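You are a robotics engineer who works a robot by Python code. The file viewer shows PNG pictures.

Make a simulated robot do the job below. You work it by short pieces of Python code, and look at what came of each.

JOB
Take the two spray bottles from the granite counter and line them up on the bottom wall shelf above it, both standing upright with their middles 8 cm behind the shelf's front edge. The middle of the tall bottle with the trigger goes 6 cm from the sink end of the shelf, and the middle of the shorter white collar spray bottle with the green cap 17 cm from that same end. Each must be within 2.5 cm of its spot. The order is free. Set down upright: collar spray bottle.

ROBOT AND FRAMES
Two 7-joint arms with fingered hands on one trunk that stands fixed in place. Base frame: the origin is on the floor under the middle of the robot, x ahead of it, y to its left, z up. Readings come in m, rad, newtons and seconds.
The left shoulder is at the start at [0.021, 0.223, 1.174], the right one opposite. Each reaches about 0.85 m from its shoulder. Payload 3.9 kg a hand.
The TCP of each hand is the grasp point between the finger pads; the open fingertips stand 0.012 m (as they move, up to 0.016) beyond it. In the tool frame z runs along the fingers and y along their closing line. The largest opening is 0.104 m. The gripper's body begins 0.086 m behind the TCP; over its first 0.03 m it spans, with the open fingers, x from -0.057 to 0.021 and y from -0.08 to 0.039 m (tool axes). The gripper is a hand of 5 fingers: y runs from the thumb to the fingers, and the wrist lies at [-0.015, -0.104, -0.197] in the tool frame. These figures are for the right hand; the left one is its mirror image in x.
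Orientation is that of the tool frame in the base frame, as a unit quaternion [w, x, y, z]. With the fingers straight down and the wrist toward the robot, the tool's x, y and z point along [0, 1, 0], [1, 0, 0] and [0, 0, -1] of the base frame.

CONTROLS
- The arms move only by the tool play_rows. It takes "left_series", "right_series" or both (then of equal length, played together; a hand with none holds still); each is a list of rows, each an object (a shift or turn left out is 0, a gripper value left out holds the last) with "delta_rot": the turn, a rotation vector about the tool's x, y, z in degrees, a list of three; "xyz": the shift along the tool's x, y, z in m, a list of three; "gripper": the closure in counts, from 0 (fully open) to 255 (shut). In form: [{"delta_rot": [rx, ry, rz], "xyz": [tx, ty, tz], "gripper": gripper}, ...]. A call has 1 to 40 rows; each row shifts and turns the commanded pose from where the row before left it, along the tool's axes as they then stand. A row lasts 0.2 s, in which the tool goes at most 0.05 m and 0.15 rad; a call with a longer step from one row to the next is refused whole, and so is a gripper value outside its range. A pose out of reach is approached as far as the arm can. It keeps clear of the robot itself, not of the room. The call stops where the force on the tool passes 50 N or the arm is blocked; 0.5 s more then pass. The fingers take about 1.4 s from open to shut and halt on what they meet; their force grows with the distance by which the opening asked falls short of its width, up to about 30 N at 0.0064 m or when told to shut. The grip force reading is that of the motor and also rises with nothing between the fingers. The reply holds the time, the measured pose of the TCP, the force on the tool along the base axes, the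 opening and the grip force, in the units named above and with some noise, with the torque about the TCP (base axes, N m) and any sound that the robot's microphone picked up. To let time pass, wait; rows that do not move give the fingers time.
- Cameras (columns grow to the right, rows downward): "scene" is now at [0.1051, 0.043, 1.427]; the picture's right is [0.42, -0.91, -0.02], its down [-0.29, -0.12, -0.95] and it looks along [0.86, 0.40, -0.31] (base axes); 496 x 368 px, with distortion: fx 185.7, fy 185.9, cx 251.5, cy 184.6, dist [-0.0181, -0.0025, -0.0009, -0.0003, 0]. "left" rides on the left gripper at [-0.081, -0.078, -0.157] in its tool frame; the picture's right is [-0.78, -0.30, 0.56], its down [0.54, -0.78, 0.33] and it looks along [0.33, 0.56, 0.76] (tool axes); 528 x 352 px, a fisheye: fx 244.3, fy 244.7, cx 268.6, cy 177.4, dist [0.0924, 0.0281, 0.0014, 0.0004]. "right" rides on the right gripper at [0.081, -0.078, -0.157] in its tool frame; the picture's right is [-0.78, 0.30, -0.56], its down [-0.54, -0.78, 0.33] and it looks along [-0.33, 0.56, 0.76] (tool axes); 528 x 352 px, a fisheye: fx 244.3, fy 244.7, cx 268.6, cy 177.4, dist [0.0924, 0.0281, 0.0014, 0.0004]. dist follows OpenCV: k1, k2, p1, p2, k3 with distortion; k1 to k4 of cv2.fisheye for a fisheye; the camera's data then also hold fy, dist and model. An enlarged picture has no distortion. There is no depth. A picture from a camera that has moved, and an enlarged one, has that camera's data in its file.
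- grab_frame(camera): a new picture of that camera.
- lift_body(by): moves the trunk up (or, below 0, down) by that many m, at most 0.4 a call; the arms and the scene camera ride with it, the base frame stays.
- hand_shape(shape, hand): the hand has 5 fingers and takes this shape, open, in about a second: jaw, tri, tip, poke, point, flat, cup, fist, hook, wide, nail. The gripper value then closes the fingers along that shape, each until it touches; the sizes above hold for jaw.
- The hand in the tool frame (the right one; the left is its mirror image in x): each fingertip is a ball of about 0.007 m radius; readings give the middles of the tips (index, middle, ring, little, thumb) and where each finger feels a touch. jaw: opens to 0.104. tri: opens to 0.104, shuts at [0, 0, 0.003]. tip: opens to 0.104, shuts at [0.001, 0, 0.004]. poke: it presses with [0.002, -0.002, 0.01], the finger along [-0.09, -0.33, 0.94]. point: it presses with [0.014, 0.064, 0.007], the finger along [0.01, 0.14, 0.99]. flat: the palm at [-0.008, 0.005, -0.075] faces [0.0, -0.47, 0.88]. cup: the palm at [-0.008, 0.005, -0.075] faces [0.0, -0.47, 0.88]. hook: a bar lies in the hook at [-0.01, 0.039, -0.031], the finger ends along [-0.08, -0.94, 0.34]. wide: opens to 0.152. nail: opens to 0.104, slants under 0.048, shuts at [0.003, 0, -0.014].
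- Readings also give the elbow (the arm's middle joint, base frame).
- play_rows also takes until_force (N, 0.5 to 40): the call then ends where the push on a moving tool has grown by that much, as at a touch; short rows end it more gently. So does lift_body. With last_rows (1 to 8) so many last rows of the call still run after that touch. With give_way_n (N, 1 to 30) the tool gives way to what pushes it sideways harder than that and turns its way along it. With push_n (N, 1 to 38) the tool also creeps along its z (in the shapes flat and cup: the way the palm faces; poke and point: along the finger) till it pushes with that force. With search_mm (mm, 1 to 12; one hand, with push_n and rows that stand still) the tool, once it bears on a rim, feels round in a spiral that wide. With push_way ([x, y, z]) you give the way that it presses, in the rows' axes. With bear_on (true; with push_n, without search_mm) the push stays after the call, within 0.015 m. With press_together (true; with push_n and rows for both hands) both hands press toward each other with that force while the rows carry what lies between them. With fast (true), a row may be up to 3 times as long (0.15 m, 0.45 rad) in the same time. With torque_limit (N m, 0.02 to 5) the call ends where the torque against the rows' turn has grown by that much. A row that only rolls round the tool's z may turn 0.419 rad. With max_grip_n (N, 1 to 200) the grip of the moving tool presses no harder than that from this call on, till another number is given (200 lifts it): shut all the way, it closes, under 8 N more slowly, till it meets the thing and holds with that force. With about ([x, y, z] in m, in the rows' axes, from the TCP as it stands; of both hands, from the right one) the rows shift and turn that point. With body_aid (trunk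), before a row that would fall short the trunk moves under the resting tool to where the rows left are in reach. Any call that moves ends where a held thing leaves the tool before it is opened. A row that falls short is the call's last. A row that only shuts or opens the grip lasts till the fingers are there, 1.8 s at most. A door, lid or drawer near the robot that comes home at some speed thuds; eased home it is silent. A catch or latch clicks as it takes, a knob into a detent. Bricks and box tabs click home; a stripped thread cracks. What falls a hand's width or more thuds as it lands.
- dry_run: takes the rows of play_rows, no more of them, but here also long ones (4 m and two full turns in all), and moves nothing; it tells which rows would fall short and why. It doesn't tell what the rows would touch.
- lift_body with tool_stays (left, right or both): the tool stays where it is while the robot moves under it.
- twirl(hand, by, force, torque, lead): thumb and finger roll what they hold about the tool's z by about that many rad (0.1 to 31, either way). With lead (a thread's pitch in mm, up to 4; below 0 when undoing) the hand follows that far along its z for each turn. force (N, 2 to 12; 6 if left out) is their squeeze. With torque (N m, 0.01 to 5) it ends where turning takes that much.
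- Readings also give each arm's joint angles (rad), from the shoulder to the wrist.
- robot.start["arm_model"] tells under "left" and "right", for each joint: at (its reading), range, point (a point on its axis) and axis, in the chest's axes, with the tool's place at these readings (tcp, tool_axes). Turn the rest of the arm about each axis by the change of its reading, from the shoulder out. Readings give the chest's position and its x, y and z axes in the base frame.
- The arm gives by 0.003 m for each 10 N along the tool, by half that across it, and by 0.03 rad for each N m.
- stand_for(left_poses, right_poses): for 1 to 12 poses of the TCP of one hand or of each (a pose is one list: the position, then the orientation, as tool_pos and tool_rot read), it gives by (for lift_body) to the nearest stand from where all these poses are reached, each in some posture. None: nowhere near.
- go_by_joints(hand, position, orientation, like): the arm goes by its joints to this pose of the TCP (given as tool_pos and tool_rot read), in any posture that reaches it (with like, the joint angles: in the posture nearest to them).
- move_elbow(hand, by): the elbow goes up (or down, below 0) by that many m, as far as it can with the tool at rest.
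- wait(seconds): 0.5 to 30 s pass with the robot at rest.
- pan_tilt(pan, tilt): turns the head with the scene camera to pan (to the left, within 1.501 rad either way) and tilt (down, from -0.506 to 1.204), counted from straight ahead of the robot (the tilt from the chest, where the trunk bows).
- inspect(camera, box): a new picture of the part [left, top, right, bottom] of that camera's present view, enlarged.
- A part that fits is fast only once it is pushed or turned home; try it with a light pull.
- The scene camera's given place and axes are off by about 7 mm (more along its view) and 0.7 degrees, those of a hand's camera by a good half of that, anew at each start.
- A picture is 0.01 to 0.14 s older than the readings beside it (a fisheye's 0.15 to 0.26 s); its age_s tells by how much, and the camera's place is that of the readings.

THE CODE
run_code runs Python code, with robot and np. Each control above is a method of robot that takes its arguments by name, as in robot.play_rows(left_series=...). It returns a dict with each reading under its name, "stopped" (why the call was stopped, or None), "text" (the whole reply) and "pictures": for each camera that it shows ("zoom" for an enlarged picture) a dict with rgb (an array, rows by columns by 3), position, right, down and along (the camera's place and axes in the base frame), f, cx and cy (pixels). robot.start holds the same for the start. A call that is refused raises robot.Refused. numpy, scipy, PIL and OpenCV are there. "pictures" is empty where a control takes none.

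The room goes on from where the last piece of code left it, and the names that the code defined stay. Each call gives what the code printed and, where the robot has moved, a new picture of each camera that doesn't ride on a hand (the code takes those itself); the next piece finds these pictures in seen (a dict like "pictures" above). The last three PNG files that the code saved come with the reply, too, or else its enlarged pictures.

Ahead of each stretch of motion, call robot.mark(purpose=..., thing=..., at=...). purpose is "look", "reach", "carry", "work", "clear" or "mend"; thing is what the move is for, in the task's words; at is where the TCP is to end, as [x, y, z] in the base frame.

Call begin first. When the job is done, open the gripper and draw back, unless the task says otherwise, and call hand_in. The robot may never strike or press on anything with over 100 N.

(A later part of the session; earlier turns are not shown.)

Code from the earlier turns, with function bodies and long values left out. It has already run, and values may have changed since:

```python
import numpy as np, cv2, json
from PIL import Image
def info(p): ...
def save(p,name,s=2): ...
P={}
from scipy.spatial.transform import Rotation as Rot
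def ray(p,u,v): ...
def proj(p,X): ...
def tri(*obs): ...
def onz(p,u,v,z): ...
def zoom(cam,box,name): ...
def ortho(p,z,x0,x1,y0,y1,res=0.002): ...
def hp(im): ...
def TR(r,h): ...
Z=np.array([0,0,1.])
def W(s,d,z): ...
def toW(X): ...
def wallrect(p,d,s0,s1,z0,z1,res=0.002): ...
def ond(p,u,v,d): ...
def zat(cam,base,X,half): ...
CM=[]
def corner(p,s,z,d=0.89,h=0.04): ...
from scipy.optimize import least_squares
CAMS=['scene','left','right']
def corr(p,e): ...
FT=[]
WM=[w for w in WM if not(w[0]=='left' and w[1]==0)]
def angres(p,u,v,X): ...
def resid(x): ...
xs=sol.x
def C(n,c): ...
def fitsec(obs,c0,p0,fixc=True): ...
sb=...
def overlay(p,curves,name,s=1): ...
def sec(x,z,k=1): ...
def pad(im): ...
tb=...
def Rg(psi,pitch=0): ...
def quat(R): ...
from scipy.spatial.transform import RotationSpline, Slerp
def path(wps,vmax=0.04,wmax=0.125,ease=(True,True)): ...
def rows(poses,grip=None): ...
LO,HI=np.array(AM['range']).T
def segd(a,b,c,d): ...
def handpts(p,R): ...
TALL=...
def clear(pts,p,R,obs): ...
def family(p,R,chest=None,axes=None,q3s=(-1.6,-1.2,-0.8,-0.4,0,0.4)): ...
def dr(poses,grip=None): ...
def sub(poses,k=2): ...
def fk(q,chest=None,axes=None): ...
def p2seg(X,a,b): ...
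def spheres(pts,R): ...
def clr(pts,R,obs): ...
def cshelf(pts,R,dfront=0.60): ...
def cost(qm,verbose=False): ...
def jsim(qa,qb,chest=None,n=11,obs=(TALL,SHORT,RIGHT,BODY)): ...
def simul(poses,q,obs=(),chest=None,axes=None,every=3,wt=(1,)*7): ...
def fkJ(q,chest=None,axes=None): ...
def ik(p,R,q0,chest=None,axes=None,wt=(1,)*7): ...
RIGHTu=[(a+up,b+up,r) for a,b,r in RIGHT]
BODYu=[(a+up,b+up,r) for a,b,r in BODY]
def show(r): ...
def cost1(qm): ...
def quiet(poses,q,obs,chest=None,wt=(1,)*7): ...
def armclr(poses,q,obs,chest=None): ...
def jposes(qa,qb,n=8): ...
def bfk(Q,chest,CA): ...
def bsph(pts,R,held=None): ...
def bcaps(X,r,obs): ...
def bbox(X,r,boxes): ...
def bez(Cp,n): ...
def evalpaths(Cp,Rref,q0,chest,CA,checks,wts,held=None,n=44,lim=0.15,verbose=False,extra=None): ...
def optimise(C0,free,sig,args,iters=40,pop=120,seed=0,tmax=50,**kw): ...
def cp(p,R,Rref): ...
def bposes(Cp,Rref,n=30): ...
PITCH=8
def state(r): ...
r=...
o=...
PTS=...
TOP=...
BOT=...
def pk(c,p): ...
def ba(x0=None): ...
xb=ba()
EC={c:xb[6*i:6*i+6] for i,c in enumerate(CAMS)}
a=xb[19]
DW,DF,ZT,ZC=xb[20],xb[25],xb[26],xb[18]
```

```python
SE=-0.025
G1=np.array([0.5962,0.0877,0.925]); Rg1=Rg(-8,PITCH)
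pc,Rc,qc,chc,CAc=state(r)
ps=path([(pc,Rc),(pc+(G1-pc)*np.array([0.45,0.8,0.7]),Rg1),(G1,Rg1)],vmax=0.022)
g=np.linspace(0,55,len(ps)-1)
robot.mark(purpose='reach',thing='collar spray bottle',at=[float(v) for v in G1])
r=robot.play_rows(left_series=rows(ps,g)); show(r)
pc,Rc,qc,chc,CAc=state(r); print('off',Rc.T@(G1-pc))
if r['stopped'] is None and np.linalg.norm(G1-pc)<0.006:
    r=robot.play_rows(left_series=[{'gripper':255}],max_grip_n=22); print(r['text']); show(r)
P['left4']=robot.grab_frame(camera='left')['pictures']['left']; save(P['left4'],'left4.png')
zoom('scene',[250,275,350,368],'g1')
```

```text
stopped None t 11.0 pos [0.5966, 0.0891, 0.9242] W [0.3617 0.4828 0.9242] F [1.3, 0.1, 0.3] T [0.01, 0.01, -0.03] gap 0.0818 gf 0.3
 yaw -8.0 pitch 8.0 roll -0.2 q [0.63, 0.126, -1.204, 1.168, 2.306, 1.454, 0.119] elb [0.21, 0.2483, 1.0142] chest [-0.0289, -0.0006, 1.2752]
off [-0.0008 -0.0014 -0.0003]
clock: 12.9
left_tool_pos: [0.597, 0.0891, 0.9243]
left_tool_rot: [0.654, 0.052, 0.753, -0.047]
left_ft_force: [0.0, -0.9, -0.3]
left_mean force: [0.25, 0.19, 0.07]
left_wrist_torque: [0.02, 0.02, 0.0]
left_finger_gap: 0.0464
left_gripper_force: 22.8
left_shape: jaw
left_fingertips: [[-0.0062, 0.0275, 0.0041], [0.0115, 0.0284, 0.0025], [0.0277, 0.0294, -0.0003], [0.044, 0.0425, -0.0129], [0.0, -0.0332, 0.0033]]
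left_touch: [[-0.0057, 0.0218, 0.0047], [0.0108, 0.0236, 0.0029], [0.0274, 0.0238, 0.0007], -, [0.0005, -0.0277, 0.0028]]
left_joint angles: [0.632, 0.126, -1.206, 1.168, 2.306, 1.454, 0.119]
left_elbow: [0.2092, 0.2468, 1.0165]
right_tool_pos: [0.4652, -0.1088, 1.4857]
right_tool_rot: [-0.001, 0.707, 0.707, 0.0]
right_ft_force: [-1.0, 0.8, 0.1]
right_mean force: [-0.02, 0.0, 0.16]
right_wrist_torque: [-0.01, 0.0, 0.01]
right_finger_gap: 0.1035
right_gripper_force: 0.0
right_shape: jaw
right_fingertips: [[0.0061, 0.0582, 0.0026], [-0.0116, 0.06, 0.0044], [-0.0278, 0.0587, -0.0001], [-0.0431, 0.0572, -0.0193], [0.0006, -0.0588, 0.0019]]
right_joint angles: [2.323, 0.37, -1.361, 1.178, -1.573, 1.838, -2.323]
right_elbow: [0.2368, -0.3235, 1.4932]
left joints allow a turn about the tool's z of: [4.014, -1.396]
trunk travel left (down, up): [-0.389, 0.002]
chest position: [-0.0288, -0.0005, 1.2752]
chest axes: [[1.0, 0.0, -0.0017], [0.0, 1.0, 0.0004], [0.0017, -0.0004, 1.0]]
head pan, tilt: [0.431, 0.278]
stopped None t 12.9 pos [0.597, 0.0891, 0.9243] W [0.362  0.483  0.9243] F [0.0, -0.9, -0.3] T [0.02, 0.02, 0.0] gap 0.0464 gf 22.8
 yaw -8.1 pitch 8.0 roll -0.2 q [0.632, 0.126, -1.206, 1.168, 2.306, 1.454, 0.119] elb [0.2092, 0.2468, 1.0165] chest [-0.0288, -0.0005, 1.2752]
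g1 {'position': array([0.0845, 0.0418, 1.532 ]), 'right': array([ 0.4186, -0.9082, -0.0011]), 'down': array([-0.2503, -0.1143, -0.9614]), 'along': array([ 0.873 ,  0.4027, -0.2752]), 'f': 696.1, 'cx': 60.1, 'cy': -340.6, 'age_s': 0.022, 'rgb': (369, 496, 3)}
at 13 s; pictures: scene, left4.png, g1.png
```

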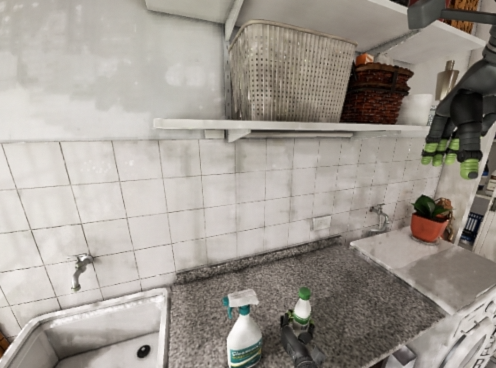

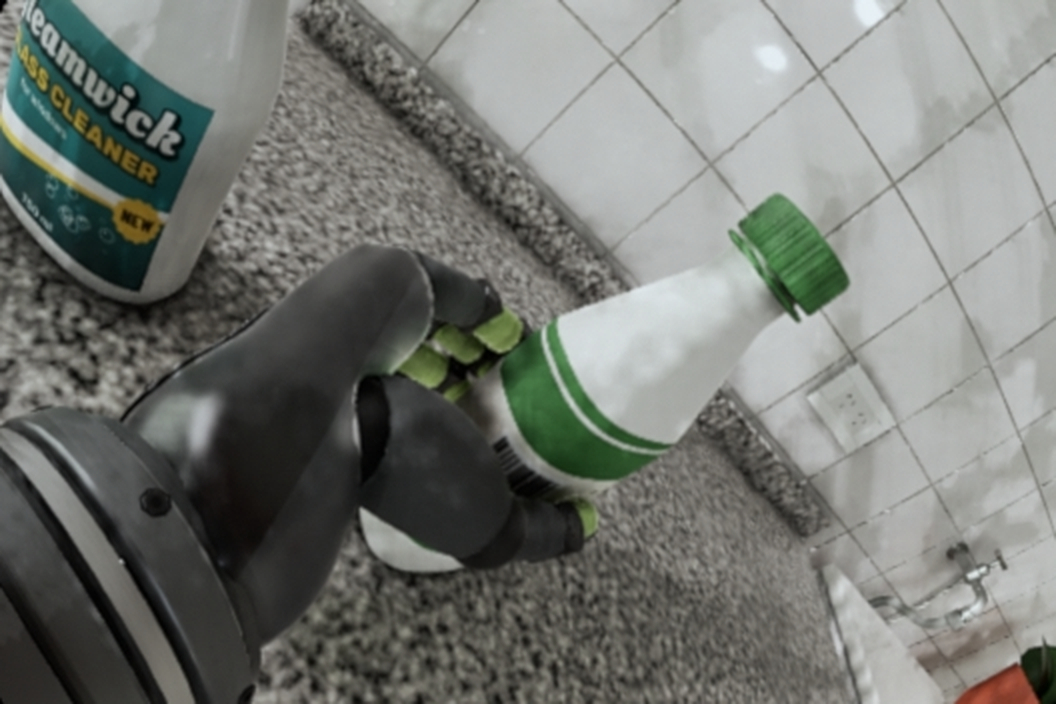

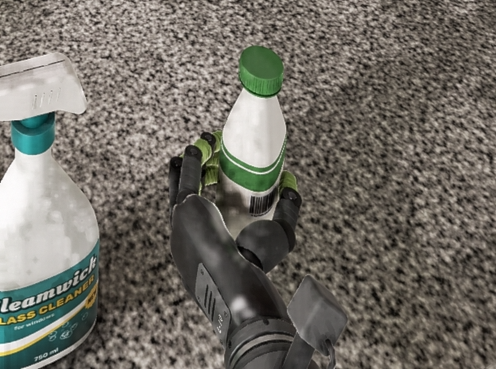

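```python
import inspect as _i
pc,Rc,qc,chc,CAc=state(r); pG1,RG1=pc.copy(),Rc.copy()
capw=onz(C('g1','scene'),261,61,1.0367); print('cap now',capw)
zoom('left',[350,85,440,175],'cap4')
def Rz(a): return Rot.from_rotvec([0,0,a]).as_matrix()
def evalpaths(Cp,Rpost,q0,chest,CA,checks,wts,held=None,n=44,lim=0.15,verbose=False,extra=None):
    Y=bez(Cp,n); m=len(Cp); Pp=Y[...,:3]; RRm=Rot.from_rotvec(Y[...,3:].reshape(-1,3)).as_matrix().reshape(m,n,3,3)@Rpost
    dp=np.linalg.norm(np.diff(Pp,axis=1),axis=2); dth=np.arccos(np.clip((np.einsum('mnij,mnij->mn',RRm[:,1:],RRm[:,:-1])-1)/2,-1,1))
    ds=np.maximum(dp/0.04,dth/0.125); cost=0.5*ds.sum(1)+0.3*(dp/0.04+dth/0.125).sum(1)+60*(np.diff(Y*[1,1,1,.3,.3,.3],2,axis=1)**2).sum((1,2))*n/4
    k=len(wts); Wi=np.repeat(1/np.array(wts,float)**2,m,0); Q=np.tile(q0,(k*m,1)); pen=np.zeros(k*m); m0=np.minimum(q0-LO,HI-q0)
    for i in range(1,n):
        p=np.tile(Pp[:,i],(k,1)); R=np.tile(RRm[:,i],(k,1,1)); Qo=Q
        for it in range(2):
            pts,Rr,J=bfk(Q,chest,CA); E=R@Rr.transpose(0,2,1)
            e=np.c_[p-pts[:,7],0.15*np.c_[E[:,2,1]-E[:,1,2],E[:,0,2]-E[:,2,0],E[:,1,0]-E[:,0,1]]]
            Jw=J*Wi[:,None]; Q=Q+np.clip((Jw.transpose(0,2,1)@np.linalg.solve(Jw@J.transpose(0,2,1)+2e-5*np.eye(6),e[...,None]))[...,0],-.4,.4)
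        t=i/(n-1); dsi=np.tile(ds[:,i-1],k)
        pen+=20*np.maximum(0,np.minimum(lim,m0+t)-np.minimum(Q-LO,HI-Q)).sum(1)+10*np.maximum(0,np.abs(Q-Qo).max(1)-0.27*dsi)+100*np.maximum(0,np.linalg.norm(e,axis=1)-0.004)+0.5*np.abs(Q-Qo).sum(1)
        X,rr=bsph(pts,Rr,held); cl=[]
        for kind,obs,mg in checks:
            c=(bcaps if kind=='c' else bbox)(X,rr,obs); cl.append(c); pen+=300*np.maximum(0,(mg(t) if callable(mg) else mg)-c)
        if verbose and (i%3==0 or i==n-1): print(i,'W',toW(Pp[0,i]).round(3),'yaw %.0f'%np.degrees(np.arctan2(RRm[0,i][1,2],RRm[0,i][0,2])),Q[0].round(2).tolist(),'elb',pts[0,3].round(2),np.array(cl).min(1).round(3))
    pen=pen.reshape(k,m); cost=cost+0.5*pen.mean(0)+0.5*pen.max(0)
    if extra is not None: cost=cost+extra(Pp,RRm,Q.reshape(k,m,7))
    return cost
def bposes(Cp,Rpost,n=30): return [(y[:3],Rot.from_rotvec(y[3:]).as_matrix()@Rpost) for y in bez(Cp,n)]
def cy(p,deg): return np.r_[p,0,0,np.radians(deg)]
def hand_model(gap):
    h=gap/2; L=[[x,y,z] for x in(-0.024,0.058) for y,z in[(h+0.022,0.011),(h+0.028,-0.03),(0.04,-0.086),(0.01,-0.129)]]
    L+=[[x,y,z] for x in(-0.015,0.015) for y,z in[(-h-0.018,0.011),(-h-0.025,-0.03)]]+[[x,y,z] for x in(-0.024,0.058) for y,z in[(-0.08,-0.086),(-0.1,-0.129)]]+[[-0.10,-0.078,-0.157],[-0.081,-0.1,-0.17]]
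    return np.array(L)
HL=hand_model(0.05)
BOARD=[([SE,DF,1.535],[1.3,0.9,ZT]),([0.2,0.65,1.48],[1.3,0.9,1.55])]
BASK=[([0.212,0.61,1.55],[1.3,0.9,1.82]),([-0.05,0.57,1.905],[1.3,0.9,2.0]),([-2,0.89,0],[2,1.2,3])]
COUNTER=[([-0.8,0.31,0.5],[1.0,0.9,0.838])]
base1=np.array([capw[0],capw[1],ZC]); b1t=RG1.T@(base1-pG1); up1=RG1.T@Z; print('base in tool',b1t)
held1=np.array([np.r_[b1t+up1*h,rr] for h,rr in [(0.03,0.033),(0.07,0.033),(0.11,0.033),(0.15,0.025),(0.185,0.02)]]+[np.r_[b1t+RG1.T@(Rg(-8)@[0,y,z]),0] for y,z in[(0.025,0),(-0.025,0),(0,0.033),(0,-0.033)]])
dy1=12; RP1=Rz(np.radians(dy1))@RG1; spot1=W(SE+0.17,DF+0.08,ZT); PL1=spot1-RP1@b1t; print(PL1,toW(PL1))
C0=np.array([cy(pc,0),cy(pc+[0.0,0,0.15],0),cy(W(0.3,0.6,1.25),-10),cy(W(0.1,0.55,1.35),-15),cy(W(0.05,0.45,1.6),-10),cy(W(0.05,0.48,1.75),0),cy(PL1+W(-0.03,-0.08,0.025),dy1),cy(PL1+[0,0,0.02],dy1)])
free=np.zeros(C0.shape,bool); free[1:-1,[0,1,2,5]]=True; free[1,[0,1,5]]=False; sig=np.tile([.05,.05,.05,.2,.2,.2],(len(C0),1))
chk=[('c',TALL,0.035),('c',RIGHTu,0.06),('c',BODYu,0.04),('b',BOARD,lambda t:0.04 if t<0.85 else 0.04-0.15*(t-0.85)),('b',BASK,lambda t:0.04 if t<0.9 else 0.025)]
argsB=(RG1,qc,chc,CAc,chk,[(1,)*7])
CB=optimise(C0,free,sig,argsB,iters=120,held=held1,lim=0.12,tmax=40); print(evalpaths(CB[None],*argsB,held=held1,verbose=True))
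psB=path(bposes(CB,RG1)); print(len(psB),dr(psB+[(PL1,RP1)]))
```

```text
cap now [0.5956 0.0875 1.0367]
cap4 {'position': array([0.4447, 0.0315, 1.0242]), 'right': array([ 0.6126, -0.382 ,  0.6919]), 'down': array([ 0.1445, -0.8066, -0.5733]), 'along': array([ 0.7771,  0.4511, -0.439 ]), 'f': 1101.9, 'cx': -377.3, 'cy': 513.0, 'age_s': 0.258, 'rgb': (528, 528, 3)}
base in tool [ 0.0879 -0.0015  0.0112]
[0.5841 0.3855 1.6483] [0.1444 0.6848 1.6483]
iters 111 cost 39.19429238776054
3 W [0.372 0.431 0.876] yaw -13 [0.58, 0.05, -1.29, 1.04, 2.23, 1.4, 0.24] elb [0.19 0.22 1.  ] [0.075 0.448 0.1   0.533 0.412]
6 W [0.392 0.337 0.93 ] yaw -20 [0.55, 0.02, -1.34, 1.31, 2.22, 1.51, 0.04] elb [0.18 0.21 1.  ] [0.139 0.39  0.068 0.531 0.503]
9 W [0.412 0.263 1.016] yaw -22 [0.58, -0.1, -1.35, 1.49, 2.22, 1.67, -0.2] elb [0.19 0.17 1.01] [0.152 0.294 0.043 0.515 0.539]
12 W [0.425 0.234 1.101] yaw -21 [0.67, -0.23, -1.3, 1.56, 2.23, 1.79, -0.4] elb [0.21 0.13 1.03] [0.153 0.208 0.043 0.482 0.497]
15 W [0.429 0.251 1.178] yaw -18 [0.78, -0.28, -1.2, 1.61, 2.27, 1.87, -0.56] elb [0.23 0.11 1.06] [0.147 0.132 0.064 0.42  0.435]
18 W [0.419 0.303 1.25 ] yaw -16 [0.91, -0.25, -1.04, 1.7, 2.34, 1.89, -0.72] elb [0.26 0.13 1.09] [0.118 0.072 0.096 0.336 0.35 ]
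21 W [0.394 0.371 1.328] yaw -16 [1.06, -0.17, -0.85, 1.78, 2.46, 1.88, -0.9] elb [0.3  0.15 1.13] [0.082 0.06  0.131 0.239 0.252]
24 W [0.356 0.437 1.418] yaw -15 [1.23, -0.09, -0.63, 1.8, 2.6, 1.88, -1.08] elb [0.32 0.18 1.18] [0.069 0.075 0.153 0.15  0.16 ]
27 W [0.306 0.489 1.516] yaw -12 [1.46, -0.02, -0.46, 1.7, 2.72, 1.89, -1.24] elb [0.34 0.21 1.26] [0.107 0.069 0.152 0.068 0.076]
30 W [0.251 0.52  1.614] yaw -8 [1.72, 0.02, -0.37, 1.5, 2.76, 1.91, -1.35] elb [0.33 0.22 1.34] [0.184 0.065 0.165 0.045 0.045]
33 W [0.202 0.532 1.693] yaw -1 [1.96, 0.04, -0.36, 1.24, 2.73, 1.89, -1.4] elb [0.31 0.23 1.42] [0.261 0.1   0.167 0.067 0.048]
36 W [0.166 0.54  1.736] yaw 5 [2.11, 0.05, -0.38, 1.05, 2.69, 1.86, -1.4] elb [0.28 0.23 1.46] [0.308 0.123 0.161 0.096 0.052]
39 W [0.15  0.566 1.731] yaw 8 [2.09, 0.09, -0.39, 1.04, 2.68, 1.83, -1.4] elb [0.28 0.25 1.45] [0.301 0.135 0.175 0.084 0.044]
42 W [0.147 0.642 1.686] yaw 6 [1.93, 0.21, -0.33, 1.12, 2.74, 1.7, -1.4] elb [0.3  0.28 1.41] [0.249 0.175 0.225 0.034 0.025]
43 W [0.144 0.685 1.668] yaw 4 [1.89, 0.25, -0.29, 1.08, 2.79, 1.59, -1.4] elb [0.31 0.3  1.39] [0.234 0.208 0.248 0.016 0.028]
[56.5258]
37 every row is in reach
at 13 s; pictures: scene, cap4.png
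```

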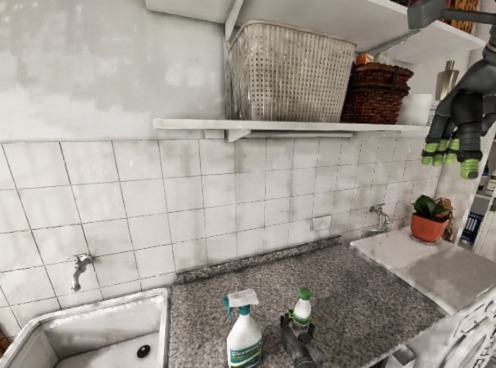

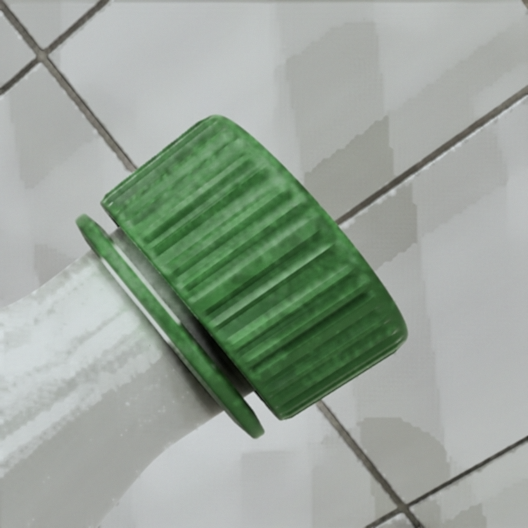

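```python
TALL=[(np.array([0.4495-0.017,0.2295+0.017,0.84]),np.array([0.4495-0.017,0.2295+0.017,0.95]),0.033),(np.array([0.4495+0.017,0.2295-0.017,0.84]),np.array([0.4495+0.017,0.2295-0.017,0.95]),0.033),(np.array([0.42,0.259,1.087]),np.array([0.468,0.211,1.087]),0.022),(np.array([0.4495,0.2295,0.97]),np.array([0.4495,0.2295,1.07]),0.035)]
C0=np.array([cy(pc,0),cy(pc+[0.0,0,0.13],0),cy(W(0.38,0.52,1.2),-8),cy(W(0.25,0.55,1.35),-10),cy(W(0.12,0.5,1.55),-8),cy(W(0.1,0.48,1.72),0),cy(PL1+W(-0.03,-0.08,0.025),dy1-3),cy(PL1+[0,0,0.02],dy1)])
free=np.zeros(C0.shape,bool); free[2:-1,[0,1,2,5]]=True
chk=[('c',TALL,0.03),('c',RIGHTu,0.06),('c',BODYu,0.04),('b',BOARD,lambda t:0.035 if t<0.85 else 0.035-0.12*(t-0.85)),('b',BASK,lambda t:0.04 if t<0.9 else 0.025),('b',COUNTER,lambda t:min(0.05,0.3*t))]
argsB=(RG1,qc,chc,CAc,chk,[(1,)*7])
over=lambda P_,R_,Q:200*np.maximum(0,P_[...,2].max(1)-1.69)
CB=optimise(C0,free,sig*0.8,argsB,iters=120,held=held1,lim=0.08,tmax=40,extra=over); print(evalpaths(CB[None],*argsB,held=held1,verbose=True,lim=0.08))
psB=path(bposes(CB,RG1)); print(len(psB),dr(psB+[(PL1,RP1)]))
```

```text
iters 84 cost 33.25382493390058
3 W [0.366 0.421 0.974] yaw -10 [0.62, 0.12, -1.23, 1.41, 2.3, 1.6, -0.05] elb [0.2  0.24 1.01] [0.08  0.352 0.111 0.449 0.421 0.045]
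6 W [0.378 0.323 1.017] yaw -13 [0.6, -0.01, -1.3, 1.54, 2.24, 1.76, -0.19] elb [0.2  0.2  1.01] [0.153 0.304 0.064 0.472 0.504 0.087]
9 W [0.394 0.258 1.065] yaw -15 [0.63, -0.16, -1.34, 1.56, 2.21, 1.87, -0.31] elb [0.2  0.15 1.02] [0.165 0.245 0.04  0.487 0.505 0.13 ]
12 W [0.408 0.245 1.126] yaw -16 [0.71, -0.24, -1.29, 1.6, 2.23, 1.92, -0.45] elb [0.22 0.13 1.04] [0.158 0.184 0.048 0.457 0.473 0.154]
15 W [0.414 0.275 1.197] yaw -16 [0.83, -0.24, -1.17, 1.67, 2.29, 1.93, -0.6] elb [0.25 0.13 1.07] [0.133 0.115 0.076 0.389 0.404 0.177]
18 W [0.405 0.33  1.277] yaw -15 [0.98, -0.2, -1.0, 1.75, 2.39, 1.92, -0.77] elb [0.28 0.14 1.11] [0.1   0.065 0.111 0.3   0.313 0.21 ]
21 W [0.38  0.392 1.362] yaw -14 [1.14, -0.13, -0.79, 1.79, 2.52, 1.92, -0.95] elb [0.31 0.16 1.15] [0.078 0.062 0.142 0.207 0.219 0.256]
24 W [0.34  0.448 1.45 ] yaw -13 [1.32, -0.06, -0.6, 1.77, 2.64, 1.92, -1.11] elb [0.33 0.19 1.21] [0.086 0.067 0.146 0.125 0.139 0.313]
27 W [0.29  0.492 1.534] yaw -10 [1.51, 0.0, -0.46, 1.68, 2.73, 1.93, -1.25] elb [0.34 0.21 1.28] [0.128 0.063 0.149 0.064 0.071 0.377]
30 W [0.237 0.523 1.607] yaw -7 [1.7, 0.06, -0.38, 1.55, 2.78, 1.94, -1.35] elb [0.33 0.24 1.34] [0.184 0.077 0.163 0.042 0.042 0.439]
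33 W [0.19  0.542 1.661] yaw -3 [1.85, 0.11, -0.35, 1.42, 2.78, 1.93, -1.42] elb [0.32 0.25 1.39] [0.233 0.113 0.175 0.043 0.041 0.487]
36 W [0.157 0.556 1.688] yaw 0 [1.94, 0.15, -0.34, 1.34, 2.77, 1.91, -1.45] elb [0.31 0.26 1.41] [0.26  0.14  0.182 0.047 0.045 0.511]
39 W [0.142 0.58  1.688] yaw 2 [1.93, 0.19, -0.34, 1.31, 2.77, 1.88, -1.46] elb [0.31 0.28 1.41] [0.258 0.156 0.198 0.039 0.043 0.509]
42 W [0.143 0.645 1.672] yaw 3 [1.88, 0.24, -0.31, 1.21, 2.79, 1.71, -1.42] elb [0.31 0.29 1.39] [0.243 0.185 0.235 0.019 0.029 0.492]
43 W [0.144 0.685 1.668] yaw 4 [1.89, 0.26, -0.3, 1.08, 2.8, 1.59, -1.4] elb [0.31 0.3  1.39] [0.245 0.209 0.249 0.015 0.027 0.493]
[33.1368]
33 every row is in reach
at 13 s; pictures: scene
```

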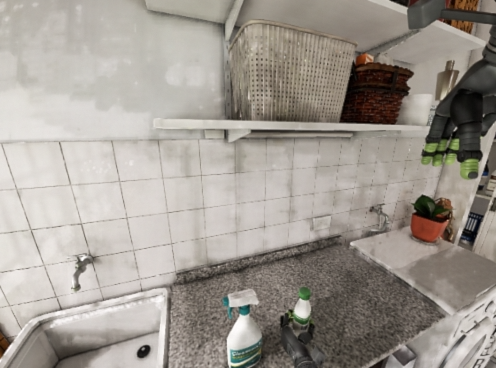

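```python
def check(poses,q,chest,CA,checks,held=None,every=3,verbose=True):
    mins=None; em=0; dq=0
    for i,(p,R) in enumerate(poses):
        qo=q; q,e=ik(p,R,q,chest,CA.T); pts,Rr=fk(q,chest,CA.T); X,rr=bsph(pts[None],Rr[None],held); em=max(em,e); dq=max(dq,np.abs(q-qo).max())
        c=np.array([(bcaps if k=='c' else bbox)(X,rr,o)[0] for k,o,_ in checks]); mins=c if mins is None else np.minimum(mins,c)
        if verbose and(i%every==0 or i==len(poses)-1): print(i,'W',toW(p).round(3),q.round(2),'elb',pts[3].round(2),'e %.3f'%e,c.round(3))
    print('n',len(poses)-1,'min',mins.round(3),'err %.3f dq %.2f'%(em,dq),'qend',q.round(2)); return q
def Y1(d): return Rz(np.radians(d))@RG1
for nm,wps in {'a':[(pc,Rc),(pc+[0,0,0.06],Y1(0)),(W(0.36,0.475,1.2),Y1(-6)),(W(0.30,0.495,1.43),Y1(-8)),(W(0.18,0.525,1.64),Y1(-2)),(W(0.145,0.58,1.678),Y1(5)),(PL1+[0,0,0.02],RP1)],
               'b':[(pc,Rc),(pc+[0,0,0.06],Y1(0)),(W(0.37,0.44,1.2),Y1(-6)),(W(0.33,0.47,1.43),Y1(-8)),(W(0.19,0.525,1.64),Y1(-2)),(W(0.145,0.58,1.678),Y1(5)),(PL1+[0,0,0.02],RP1)]}.items():
    ps=path(wps); check(ps,qc,chc,CAc,chk,held1); print(nm,dr(ps+[(PL1,RP1)]))
```

```text
0 W [0.362 0.483 0.924] [ 0.63  0.13 -1.21  1.17  2.31  1.45  0.12] elb [0.21 0.25 1.02] e 0.000 [ 0.05   0.409  0.132  0.469  0.361 -0.005]
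3 W [0.362 0.483 1.005] [ 0.69  0.2  -1.15  1.43  2.38  1.55 -0.1 ] elb [0.22 0.27 1.03] e 0.000 [0.051 0.334 0.149 0.395 0.361 0.075]
6 W [0.362 0.478 1.122] [ 0.81  0.25 -1.07  1.72  2.52  1.63 -0.37] elb [0.25 0.29 1.06] e 0.000 [0.058 0.235 0.168 0.294 0.337 0.162]
9 W [0.356 0.475 1.24 ] [ 0.98  0.25 -0.95  1.87  2.68  1.74 -0.61] elb [0.28 0.29 1.11] e 0.000 [0.05  0.158 0.18  0.208 0.234 0.208]
12 W [0.327 0.485 1.354] [ 1.16  0.24 -0.78  1.94  2.84  1.84 -0.84] elb [0.31 0.29 1.16] e 0.000 [0.053 0.135 0.184 0.127 0.141 0.263]
15 W [0.286 0.498 1.463] [ 1.31  0.12 -0.49  1.9   2.84  1.89 -1.19] elb [0.33 0.25 1.21] e 0.000 [0.071 0.119 0.155 0.076 0.091 0.312]
18 W [0.229 0.502 1.566] [ 1.57  0.06 -0.32  1.78  2.82  1.99 -1.42] elb [0.34 0.24 1.29] e 0.000 [0.142 0.111 0.138 0.06  0.061 0.396]
21 W [0.168 0.54  1.657] [ 1.82  0.1  -0.21  1.53  2.79  1.94 -1.55] elb [0.32 0.25 1.37] e 0.000 [0.222 0.151 0.173 0.042 0.052 0.476]
24 W [0.138 0.645 1.675] [ 1.87  0.2  -0.21  1.22  2.74  1.69 -1.5 ] elb [0.31 0.28 1.39] e 0.000 [0.241 0.194 0.231 0.024 0.034 0.492]
26 W [0.144 0.685 1.668] [ 1.88  0.22 -0.22  1.08  2.72  1.58 -1.44] elb [0.31 0.29 1.39] e 0.000 [0.243 0.208 0.244 0.017 0.027 0.493]
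n 26 min [ 0.049  0.11   0.132  0.017  0.027 -0.005] err 0.000 dq 0.13 qend [ 1.88  0.22 -0.22  1.08  2.72  1.58 -1.44]
a every row is in reach
0 W [0.362 0.483 0.924] [ 0.63  0.13 -1.21  1.17  2.31  1.45  0.12] elb [0.21 0.25 1.02] e 0.000 [ 0.05   0.409  0.132  0.469  0.361 -0.005]
3 W [0.362 0.482 1.004] [ 0.69  0.19 -1.16  1.43  2.38  1.55 -0.09] elb [0.22 0.27 1.03] e 0.000 [0.051 0.335 0.148 0.396 0.362 0.074]
6 W [0.368 0.456 1.116] [ 0.79  0.2  -1.1   1.71  2.48  1.67 -0.37] elb [0.25 0.27 1.05] e 0.000 [0.072 0.23  0.155 0.312 0.352 0.157]
9 W [0.368 0.44  1.23 ] [ 0.96  0.16 -1.    1.86  2.6   1.79 -0.61] elb [0.28 0.26 1.1 ] e 0.000 [0.054 0.142 0.161 0.242 0.262 0.199]
12 W [0.351 0.453 1.344] [ 1.16  0.15 -0.84  1.9   2.76  1.87 -0.81] elb [0.31 0.25 1.16] e 0.000 [0.046 0.112 0.171 0.159 0.173 0.261]
15 W [0.322 0.474 1.454] [ 1.35  0.09 -0.61  1.83  2.84  1.9  -1.06] elb [0.33 0.24 1.22] e 0.000 [0.078 0.092 0.154 0.1   0.115 0.322]
18 W [0.263 0.488 1.552] [ 1.55  0.06 -0.41  1.76  2.84  1.97 -1.31] elb [0.34 0.23 1.29] e 0.000 [0.138 0.085 0.136 0.068 0.074 0.391]
21 W [0.193 0.522 1.637] [ 1.77  0.1  -0.27  1.59  2.84  1.97 -1.48] elb [0.33 0.25 1.36] e 0.000 [0.206 0.129 0.162 0.044 0.053 0.461]
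24 W [0.136 0.607 1.678] [ 1.88  0.21 -0.26  1.33  2.8   1.81 -1.5 ] elb [0.31 0.29 1.39] e 0.000 [0.244 0.183 0.216 0.026 0.043 0.495]
27 W [0.144 0.685 1.668] [ 1.88  0.24 -0.27  1.08  2.77  1.59 -1.42] elb [0.31 0.3  1.39] e 0.000 [0.245 0.208 0.247 0.017 0.027 0.494]
n 27 min [ 0.043  0.083  0.132  0.017  0.027 -0.005] err 0.000 dq 0.12 qend [ 1.88  0.24 -0.27  1.08  2.77  1.59 -1.42]
b every row is in reach
at 13 s; pictures: scene
```

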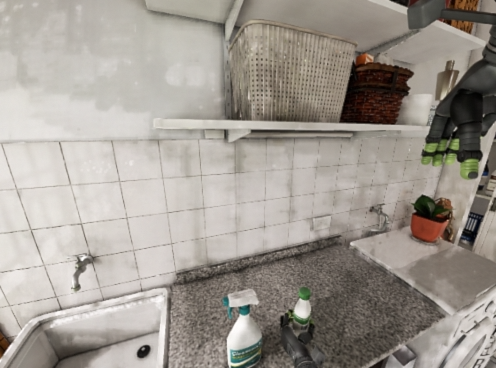

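```python
front1=W(0.142,0.555,1.678)
ps=path([(pc,Rc),(pc+[0,0,0.06],Y1(0)),(W(0.36,0.475,1.2),Y1(-6)),(W(0.30,0.493,1.43),Y1(-8)),(W(0.185,0.518,1.63),Y1(-2)),(front1,Y1(3))])
check(ps,qc,chc,CAc,chk,held1,verbose=False); d_=dr(ps); print(d_)
if 'every row' in d_:
    robot.mark(purpose='carry',thing='collar spray bottle',at=[float(v) for v in PL1])
    r=robot.play_rows(left_series=rows(ps)); show(r); print(r['left_touch'],toW(front1))
    P['left5']=robot.grab_frame(camera='left')['pictures']['left']; P['scene5']=robot.grab_frame(camera='scene')['pictures']['scene']
    zoom('left',[350,85,440,175],'cap5'); save(P['left5'],'left5.png'); save(P['scene5'],'scene5.png',2)
```

```text
n 23 min [ 0.049  0.11   0.132  0.041  0.057 -0.005] err 0.000 dq 0.13 qend [ 1.88  0.12 -0.19  1.45  2.75  1.91 -1.59]
every row is in reach
stopped stopped in row 9 (left hand): the held thing left the tool; the commanded pose is now the measured one t 15.0 pos [0.5939, 0.0861, 1.1571] W [0.3619 0.4787 1.1571] F [0.5, -0.6, -0.6] T [0.0, 0.0, 0.01] gap 0.0135 gf 0.2
 yaw -13.3 pitch 8.1 roll -0.2 q [0.808, 0.232, -0.979, 1.782, 2.524, 1.627, -0.499] elb [0.2519, 0.2831, 1.0617] chest [-0.0274, -0.0003, 1.2748]
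Traceback (most recent call last):
  File "code42", line 7, in <module>
    r=robot.play_rows(left_series=rows(ps)); show(r); print(r['left_touch'],toW(front1))
                                                            ~^^^^^^^^^^^^^^
KeyError: 'left_touch'
at 15 s; pictures: scene
```

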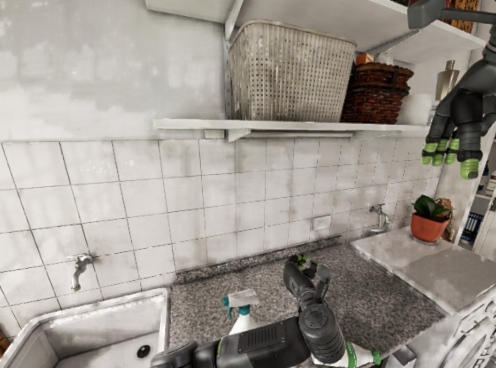

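```python
print(r['text'])
for c in ['scene','left','right']:
    P[c+'5']=robot.grab_frame(camera=c)['pictures'][c]; save(P[c+'5'],c+'5.png',3 if c=='scene' else 2)
```

```text
clock: 15.0
left_tool_pos: [0.5939, 0.0861, 1.1571]
left_tool_rot: [0.651, 0.086, 0.75, -0.077]
left_ft_force: [0.5, -0.6, -0.6]
left_wrist_torque: [0.0, 0.0, 0.01]
left_finger_gap: 0.0135
left_gripper_force: 0.2
left_shape: jaw
left_fingertips: [[-0.0058, 0.0126, 0.0042], [0.011, 0.0139, 0.0044], [0.0277, 0.0182, -0.0006], [0.0419, 0.0347, -0.0098], [-0.0001, -0.0125, 0.0019]]
left_joint angles: [0.808, 0.232, -0.979, 1.782, 2.524, 1.627, -0.499]
left_elbow: [0.2519, 0.2831, 1.0617]
right_tool_pos: [0.4663, -0.1104, 1.4844]
right_tool_rot: [-0.001, 0.707, 0.707, 0.0]
right_ft_force: [0.8, 0.3, -0.7]
right_wrist_torque: [0.0, -0.02, 0.03]
right_finger_gap: 0.1035
right_gripper_force: 0.1
right_shape: jaw
right_fingertips: [[0.0061, 0.0582, 0.0026], [-0.0116, 0.06, 0.0044], [-0.0278, 0.0587, -0.0001], [-0.0431, 0.0572, -0.0193], [0.0006, -0.0588, 0.0019]]
right_joint angles: [2.323, 0.37, -1.361, 1.176, -1.573, 1.838, -2.323]
right_elbow: [0.2355, -0.3221, 1.4907]
left joints allow a turn about the tool's z of: [3.84, -1.222]
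trunk travel left (down, up): [-0.39, 0.002]
chest position: [-0.0274, -0.0003, 1.2748]
chest axes: [[1.0, 0.0, -0.002], [0.0, 1.0, 0.0002], [0.002, -0.0002, 1.0]]
head pan, tilt: [0.431, 0.278]
heard: thud
stopped in row 9 (left hand): the held thing left the tool; the commanded pose is now the measured one
at 16 s; pictures: scene5.png, left5.png, right5.png
```

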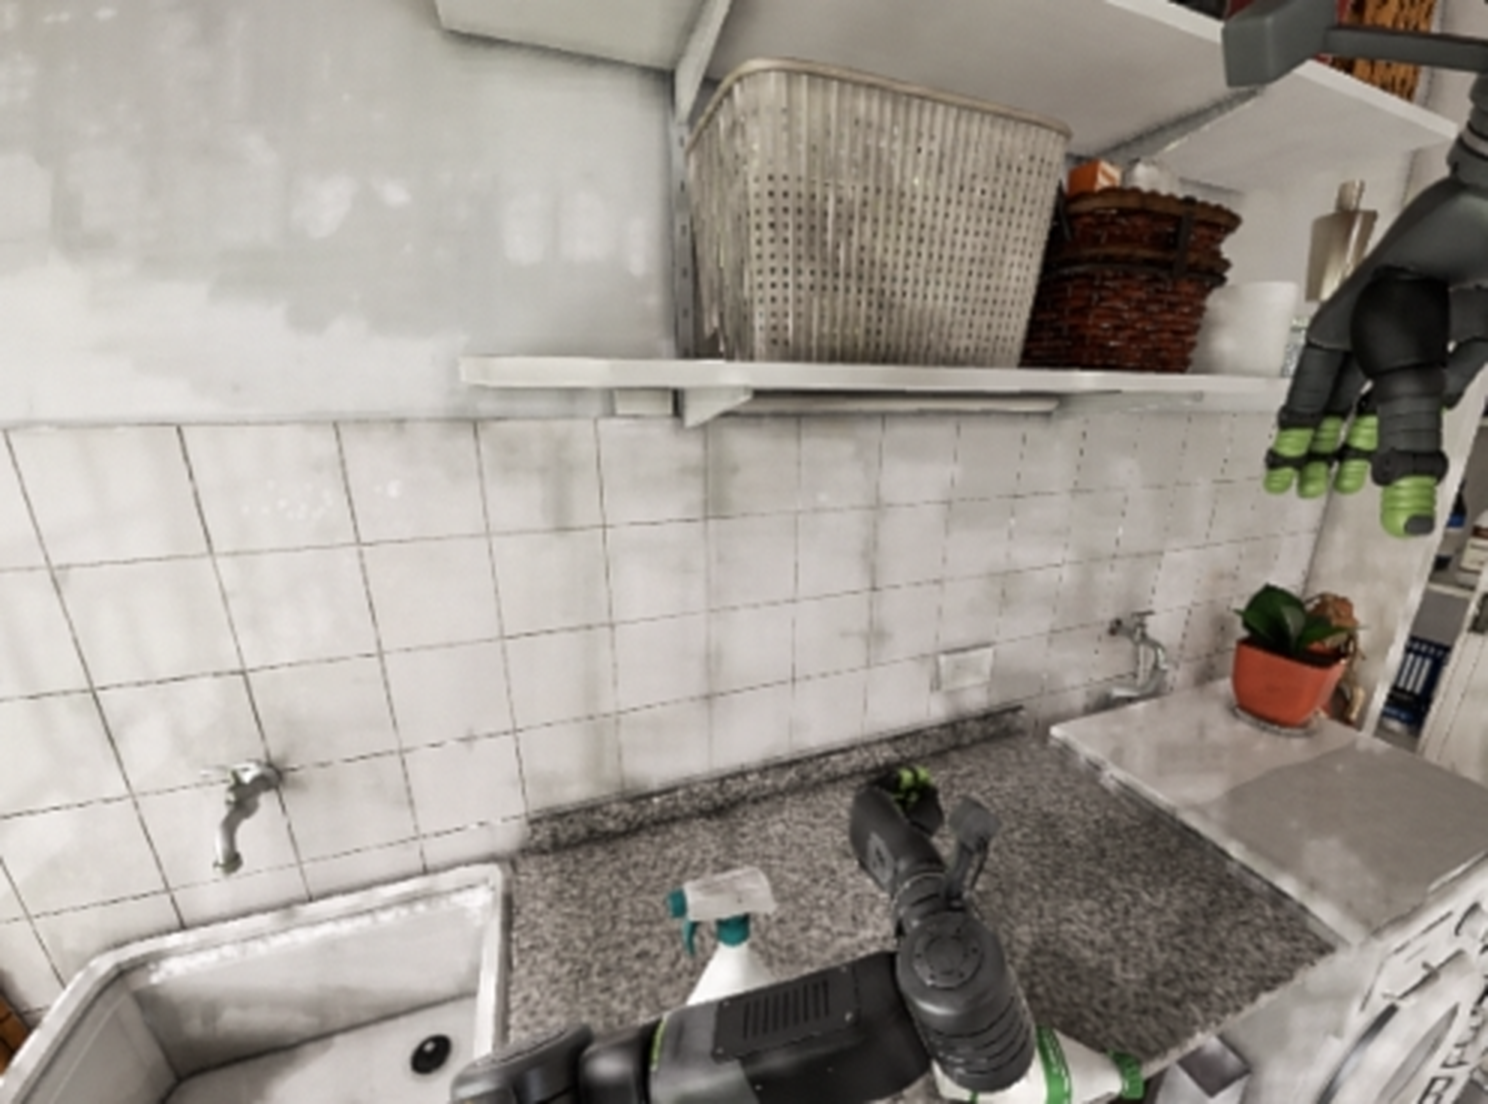

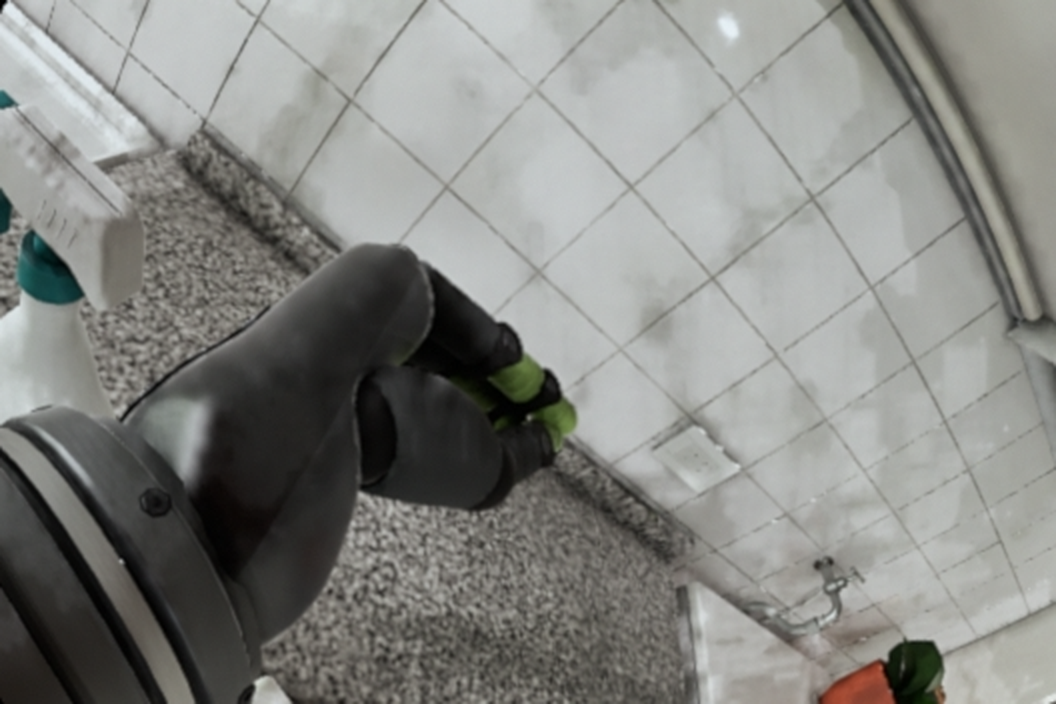

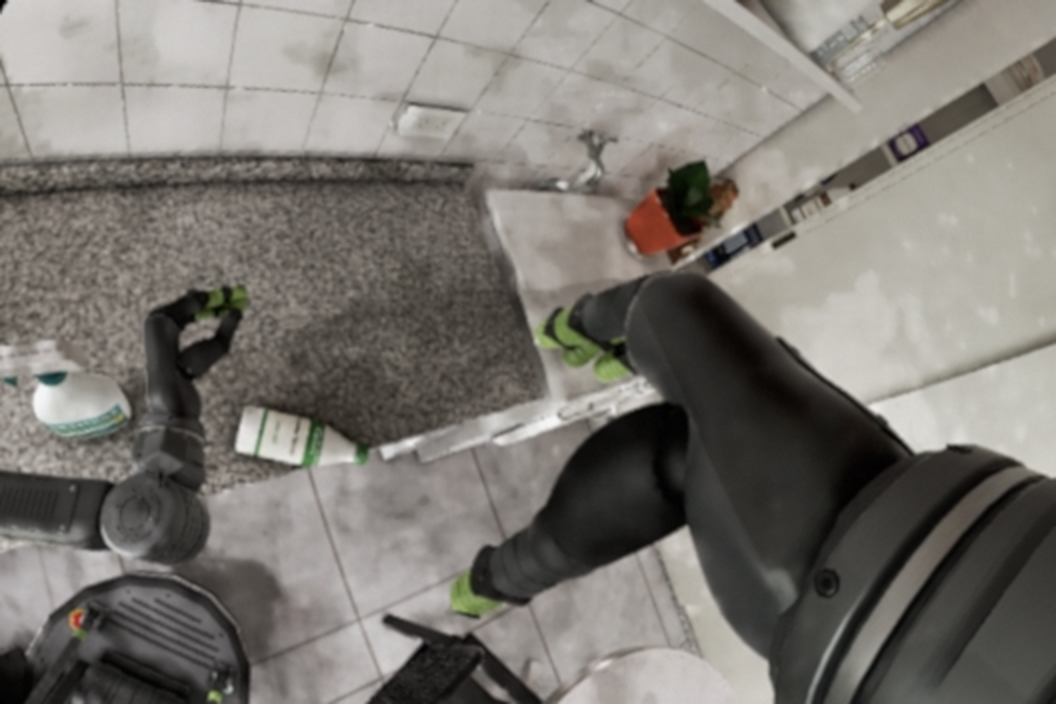

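```python
zoom('right',[108,180,198,256],'lr'); zoom('scene',[300,315,400,368],'ls'); zoom('right',[0,150,200,270],'lr2')
```

```text
lr {'position': array([ 0.3872, -0.0286,  1.6436]), 'right': array([ 0.2961, -0.7766,  0.5562]), 'down': array([-0.7776, -0.534 , -0.3318]), 'along': array([ 0.5547, -0.3342, -0.762 ]), 'f': 1158.7, 'cx': 869.5, 'cy': 45.0, 'age_s': 0.185, 'rgb': (528, 528, 3)}
ls {'position': array([0.0846, 0.0419, 1.5318]), 'right': array([ 0.4186, -0.9082, -0.001 ]), 'down': array([-0.2504, -0.1143, -0.9614]), 'along': array([ 0.873 ,  0.4027, -0.2752]), 'f': 868.6, 'cx': -229.8, 'cy': -572.6, 'age_s': 0.033, 'rgb': (369, 496, 3)}
lr2 {'position': array([ 0.3872, -0.0286,  1.6436]), 'right': array([ 0.2961, -0.7766,  0.5562]), 'down': array([-0.7776, -0.534 , -0.3318]), 'along': array([ 0.5547, -0.3342, -0.762 ]), 'f': 412.5, 'cx': 646.2, 'cy': 184.2, 'age_s': 0.185, 'rgb': (528, 528, 3)}
at 16 s; pictures: lr.png, ls.png, lr2.png
```

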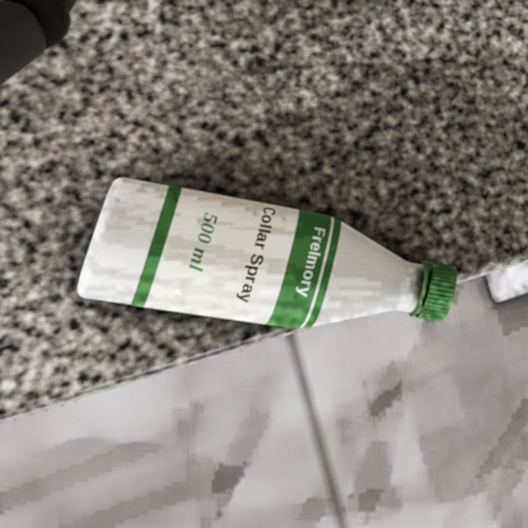

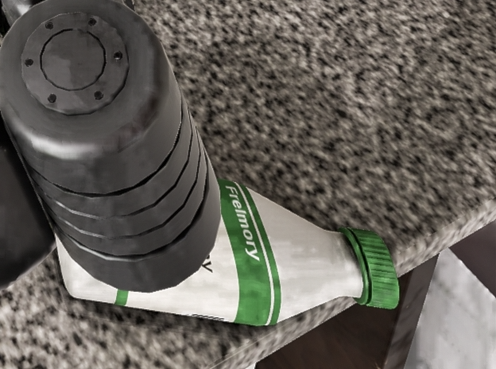

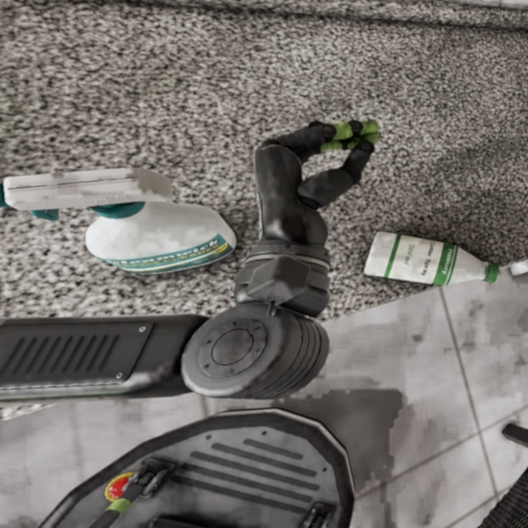

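```python
zl_=ZC+0.0255; pr=C('lr','right')
far=[onz(pr,u,v,zl_) for u,v in [(117,177),(180,186),(300,211),(334,219)]]; near=[onz(pr,u,v,zl_) for u,v in [(79,295),(134,305),(267,325),(307,328)]]
capc=onz(pr,452,293,zl_); print('cap end',capc, onz(C('ls','scene'),386,272,zl_), tri((pr,452,293),(C('ls','scene'),386,272)))
mid=(np.array(far)+np.array(near))/2; print(mid, np.linalg.norm(np.array(far)-np.array(near),axis=1)); print(toW(mid),toW(near))
axL=capc-mid[0]; print(np.linalg.norm(axL),np.degrees(np.arctan2(axL[1],axL[0]))); axL/=np.linalg.norm(axL); print((mid-mid[0])@axL)
print('edge',toW([onz(pr,u,v,ZC) for u,v in [(2,415),(290,332),(490,273)]]))
print('Frelmory F',tri((pr,320,231),(C('ls','scene'),233,190)))
```

```text
cap end [ 0.6068 -0.1532  0.8612] [ 0.6048 -0.1536  0.8612] (array([ 0.6076, -0.1542,  0.8576]), [0.0004, 0.0004])
[[ 0.5437  0.0382  0.8612]
 [ 0.5533  0.0097  0.8612]
 [ 0.5738 -0.0561  0.8612]
 [ 0.5808 -0.0763  0.8612]] [0.0694 0.0724 0.0714 0.0689]
[[0.3599 0.4093 0.8612]
 [0.3867 0.3959 0.8612]
 [0.4476 0.3635 0.8612]
 [0.4667 0.354  0.8612]] [[0.3445 0.3783 0.8612]
 [0.3683 0.3647 0.8612]
 [0.4306 0.3321 0.8612]
 [0.4511 0.3233 0.8612]]
0.20148556399901207 -71.74939700255325
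[0.     0.03   0.099  0.1203]
edge [[0.3002 0.3287 0.8357]
 [0.4462 0.3264 0.8357]
 [0.5755 0.3252 0.8357]]
Frelmory F (array([ 0.5957, -0.062 ,  0.8866]), [0.0007, 0.0007])
at 16 s; pictures: none, as the robot has not moved
```

```python
pc,Rc,qc,chc,CAc=state(r)
baseL=np.array([0.5440,0.0383,zl_]); HG=0.076; pt=np.radians(4)
zt_=-Z*np.cos(pt)-axL*np.sin(pt); yt_=np.cross(-Z,-axL); RgL=np.c_[np.cross(yt_,zt_),yt_,zt_]; print(RgL)
GL=baseL+axL*HG; GL[2]=0.858; GL=GL+0.002*yt_; print(GL)
preL=GL-zt_*0.06
LY=[(baseL+axL*0.03,baseL+axL*0.12,0.033),(baseL+axL*0.12,baseL+axL*0.19,0.022)]
sl=Slerp([0,1],Rot.from_matrix([Rc,RgL])); HL=hand_model(0.095)
ps=path([(pc,Rc),(np.array([0.59,0.02,1.06]),sl(0.55).as_matrix()),(preL+[0,0,0.035],sl(0.97).as_matrix()),(preL,RgL)])
chkL=[('c',TALL,0),('c',LY,0),('c',RIGHTu,0),('c',BODYu,0),('b',COUNTER,0)]
check(ps+[(GL,RgL)],qc,chc,CAc,chkL,every=2); print(dr(ps+[(GL,RgL)]))
```

```text
[[-0.3124  0.9497 -0.0218]
 [ 0.9474  0.3132  0.0662]
 [ 0.0698 -0.     -0.9976]]
[ 0.5697 -0.0333  0.858 ]
0 W [0.362 0.479 1.157] [ 0.81  0.23 -0.98  1.78  2.52  1.62 -0.5 ] elb [0.25 0.28 1.06] e 0.000 [0.059 0.227 0.21  0.169 0.162]
2 W [0.368 0.473 1.147] [ 0.82  0.25 -0.99  1.8   2.6   1.62 -0.6 ] elb [0.25 0.29 1.06] e 0.000 [0.057 0.225 0.205 0.171 0.166]
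4 W [0.378 0.461 1.126] [ 0.85  0.27 -1.01  1.8   2.76  1.61 -0.79] elb [0.26 0.29 1.07] e 0.000 [0.052 0.205 0.197 0.177 0.175]
6 W [0.389 0.449 1.101] [ 0.82  0.22 -0.94  1.77  2.84  1.58 -1.06] elb [0.26 0.28 1.06] e 0.000 [0.056 0.177 0.196 0.174 0.167]
8 W [0.4   0.436 1.074] [ 0.75  0.09 -0.79  1.71  2.84  1.55 -1.41] elb [0.24 0.24 1.04] e 0.000 [0.072 0.149 0.204 0.153 0.146]
10 W [0.411 0.421 1.046] [ 0.72 -0.03 -0.69  1.6   2.84  1.56 -1.71] elb [0.24 0.2  1.04] e 0.000 [0.084 0.126 0.208 0.127 0.142]
12 W [0.421 0.401 1.021] [ 0.74 -0.14 -0.65  1.47  2.84  1.6  -1.93] elb [0.24 0.17 1.05] e 0.000 [0.098 0.109 0.197 0.109 0.151]
14 W [0.43  0.381 0.987] [ 0.77 -0.23 -0.63  1.28  2.84  1.61 -2.11] elb [0.24 0.14 1.06] e 0.000 [0.113 0.091 0.201 0.097 0.132]
16 W [0.432 0.375 0.931] [ 0.78 -0.27 -0.64  1.07  2.84  1.53 -2.19] elb [0.24 0.12 1.07] e 0.000 [0.121 0.053 0.242 0.09  0.081]
18 W [0.429 0.377 0.858] [ 0.74 -0.27 -0.67  0.91  2.82  1.35 -2.11] elb [0.23 0.12 1.05] e 0.000 [0.123 0.019 0.314 0.081 0.007]
n 18 min [0.05  0.019 0.196 0.081 0.007] err 0.000 dq 0.18 qend [ 0.74 -0.27 -0.67  0.91  2.82  1.35 -2.11]
every row is in reach
at 16 s; pictures: scene
```

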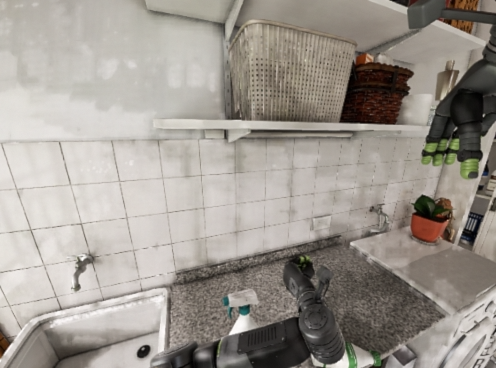

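```python
robot.mark(purpose='mend',thing='collar spray bottle',at=[float(v) for v in GL])
n=len(ps)-1; g=np.interp(np.arange(n),[0,9],[200,10])
r=robot.play_rows(left_series=rows(ps,g),max_grip_n=200); show(r); print(preL)
def lying(h): 
    t=np.linspace(0,2*np.pi,60); w=np.cross(Z,axL); return baseL+axL*h+np.outer(0.035*np.sign(np.cos(t))*abs(np.cos(t))**(2/2.6),w)+np.outer(0.0255*np.sign(np.sin(t))*abs(np.sin(t))**(2/2.6),Z)
P['left6']=robot.grab_frame(camera='left')['pictures']['left']
overlay(C('left6','left'),[(lying(h),(255,0,0)) for h in (0.03,0.099)]+[(np.array([baseL,baseL+axL*0.2015]),(0,0,255))],'o6',2)
zoom('scene',[280,290,400,368],'s6')
```

```text
stopped None t 20.5 pos [0.5749, -0.0361, 0.9137] W [0.4343 0.3784 0.9137] F [-0.2, -0.2, 0.1] T [0.0, -0.01, 0.01] gap 0.098 gf 0.0
 yaw 104.9 pitch 85.8 roll 0.3 q [0.798, -0.26, -0.679, 1.012, 2.875, 1.492, -2.154] elb [0.2465, 0.1278, 1.0686] chest [-0.0284, -0.001, 1.2763]
[ 0.571  -0.0372  0.9179]
s6 {'position': array([0.0847, 0.0406, 1.5324]), 'right': array([ 0.4186, -0.9082, -0.0018]), 'down': array([-0.2504, -0.1135, -0.9615]), 'along': array([ 0.873 ,  0.4029, -0.275 ]), 'f': 728.9, 'cx': -113.1, 'cy': -399.8, 'age_s': 0.04, 'rgb': (369, 496, 3)}
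at 20 s; pictures: scene, o6.png, s6.png
```

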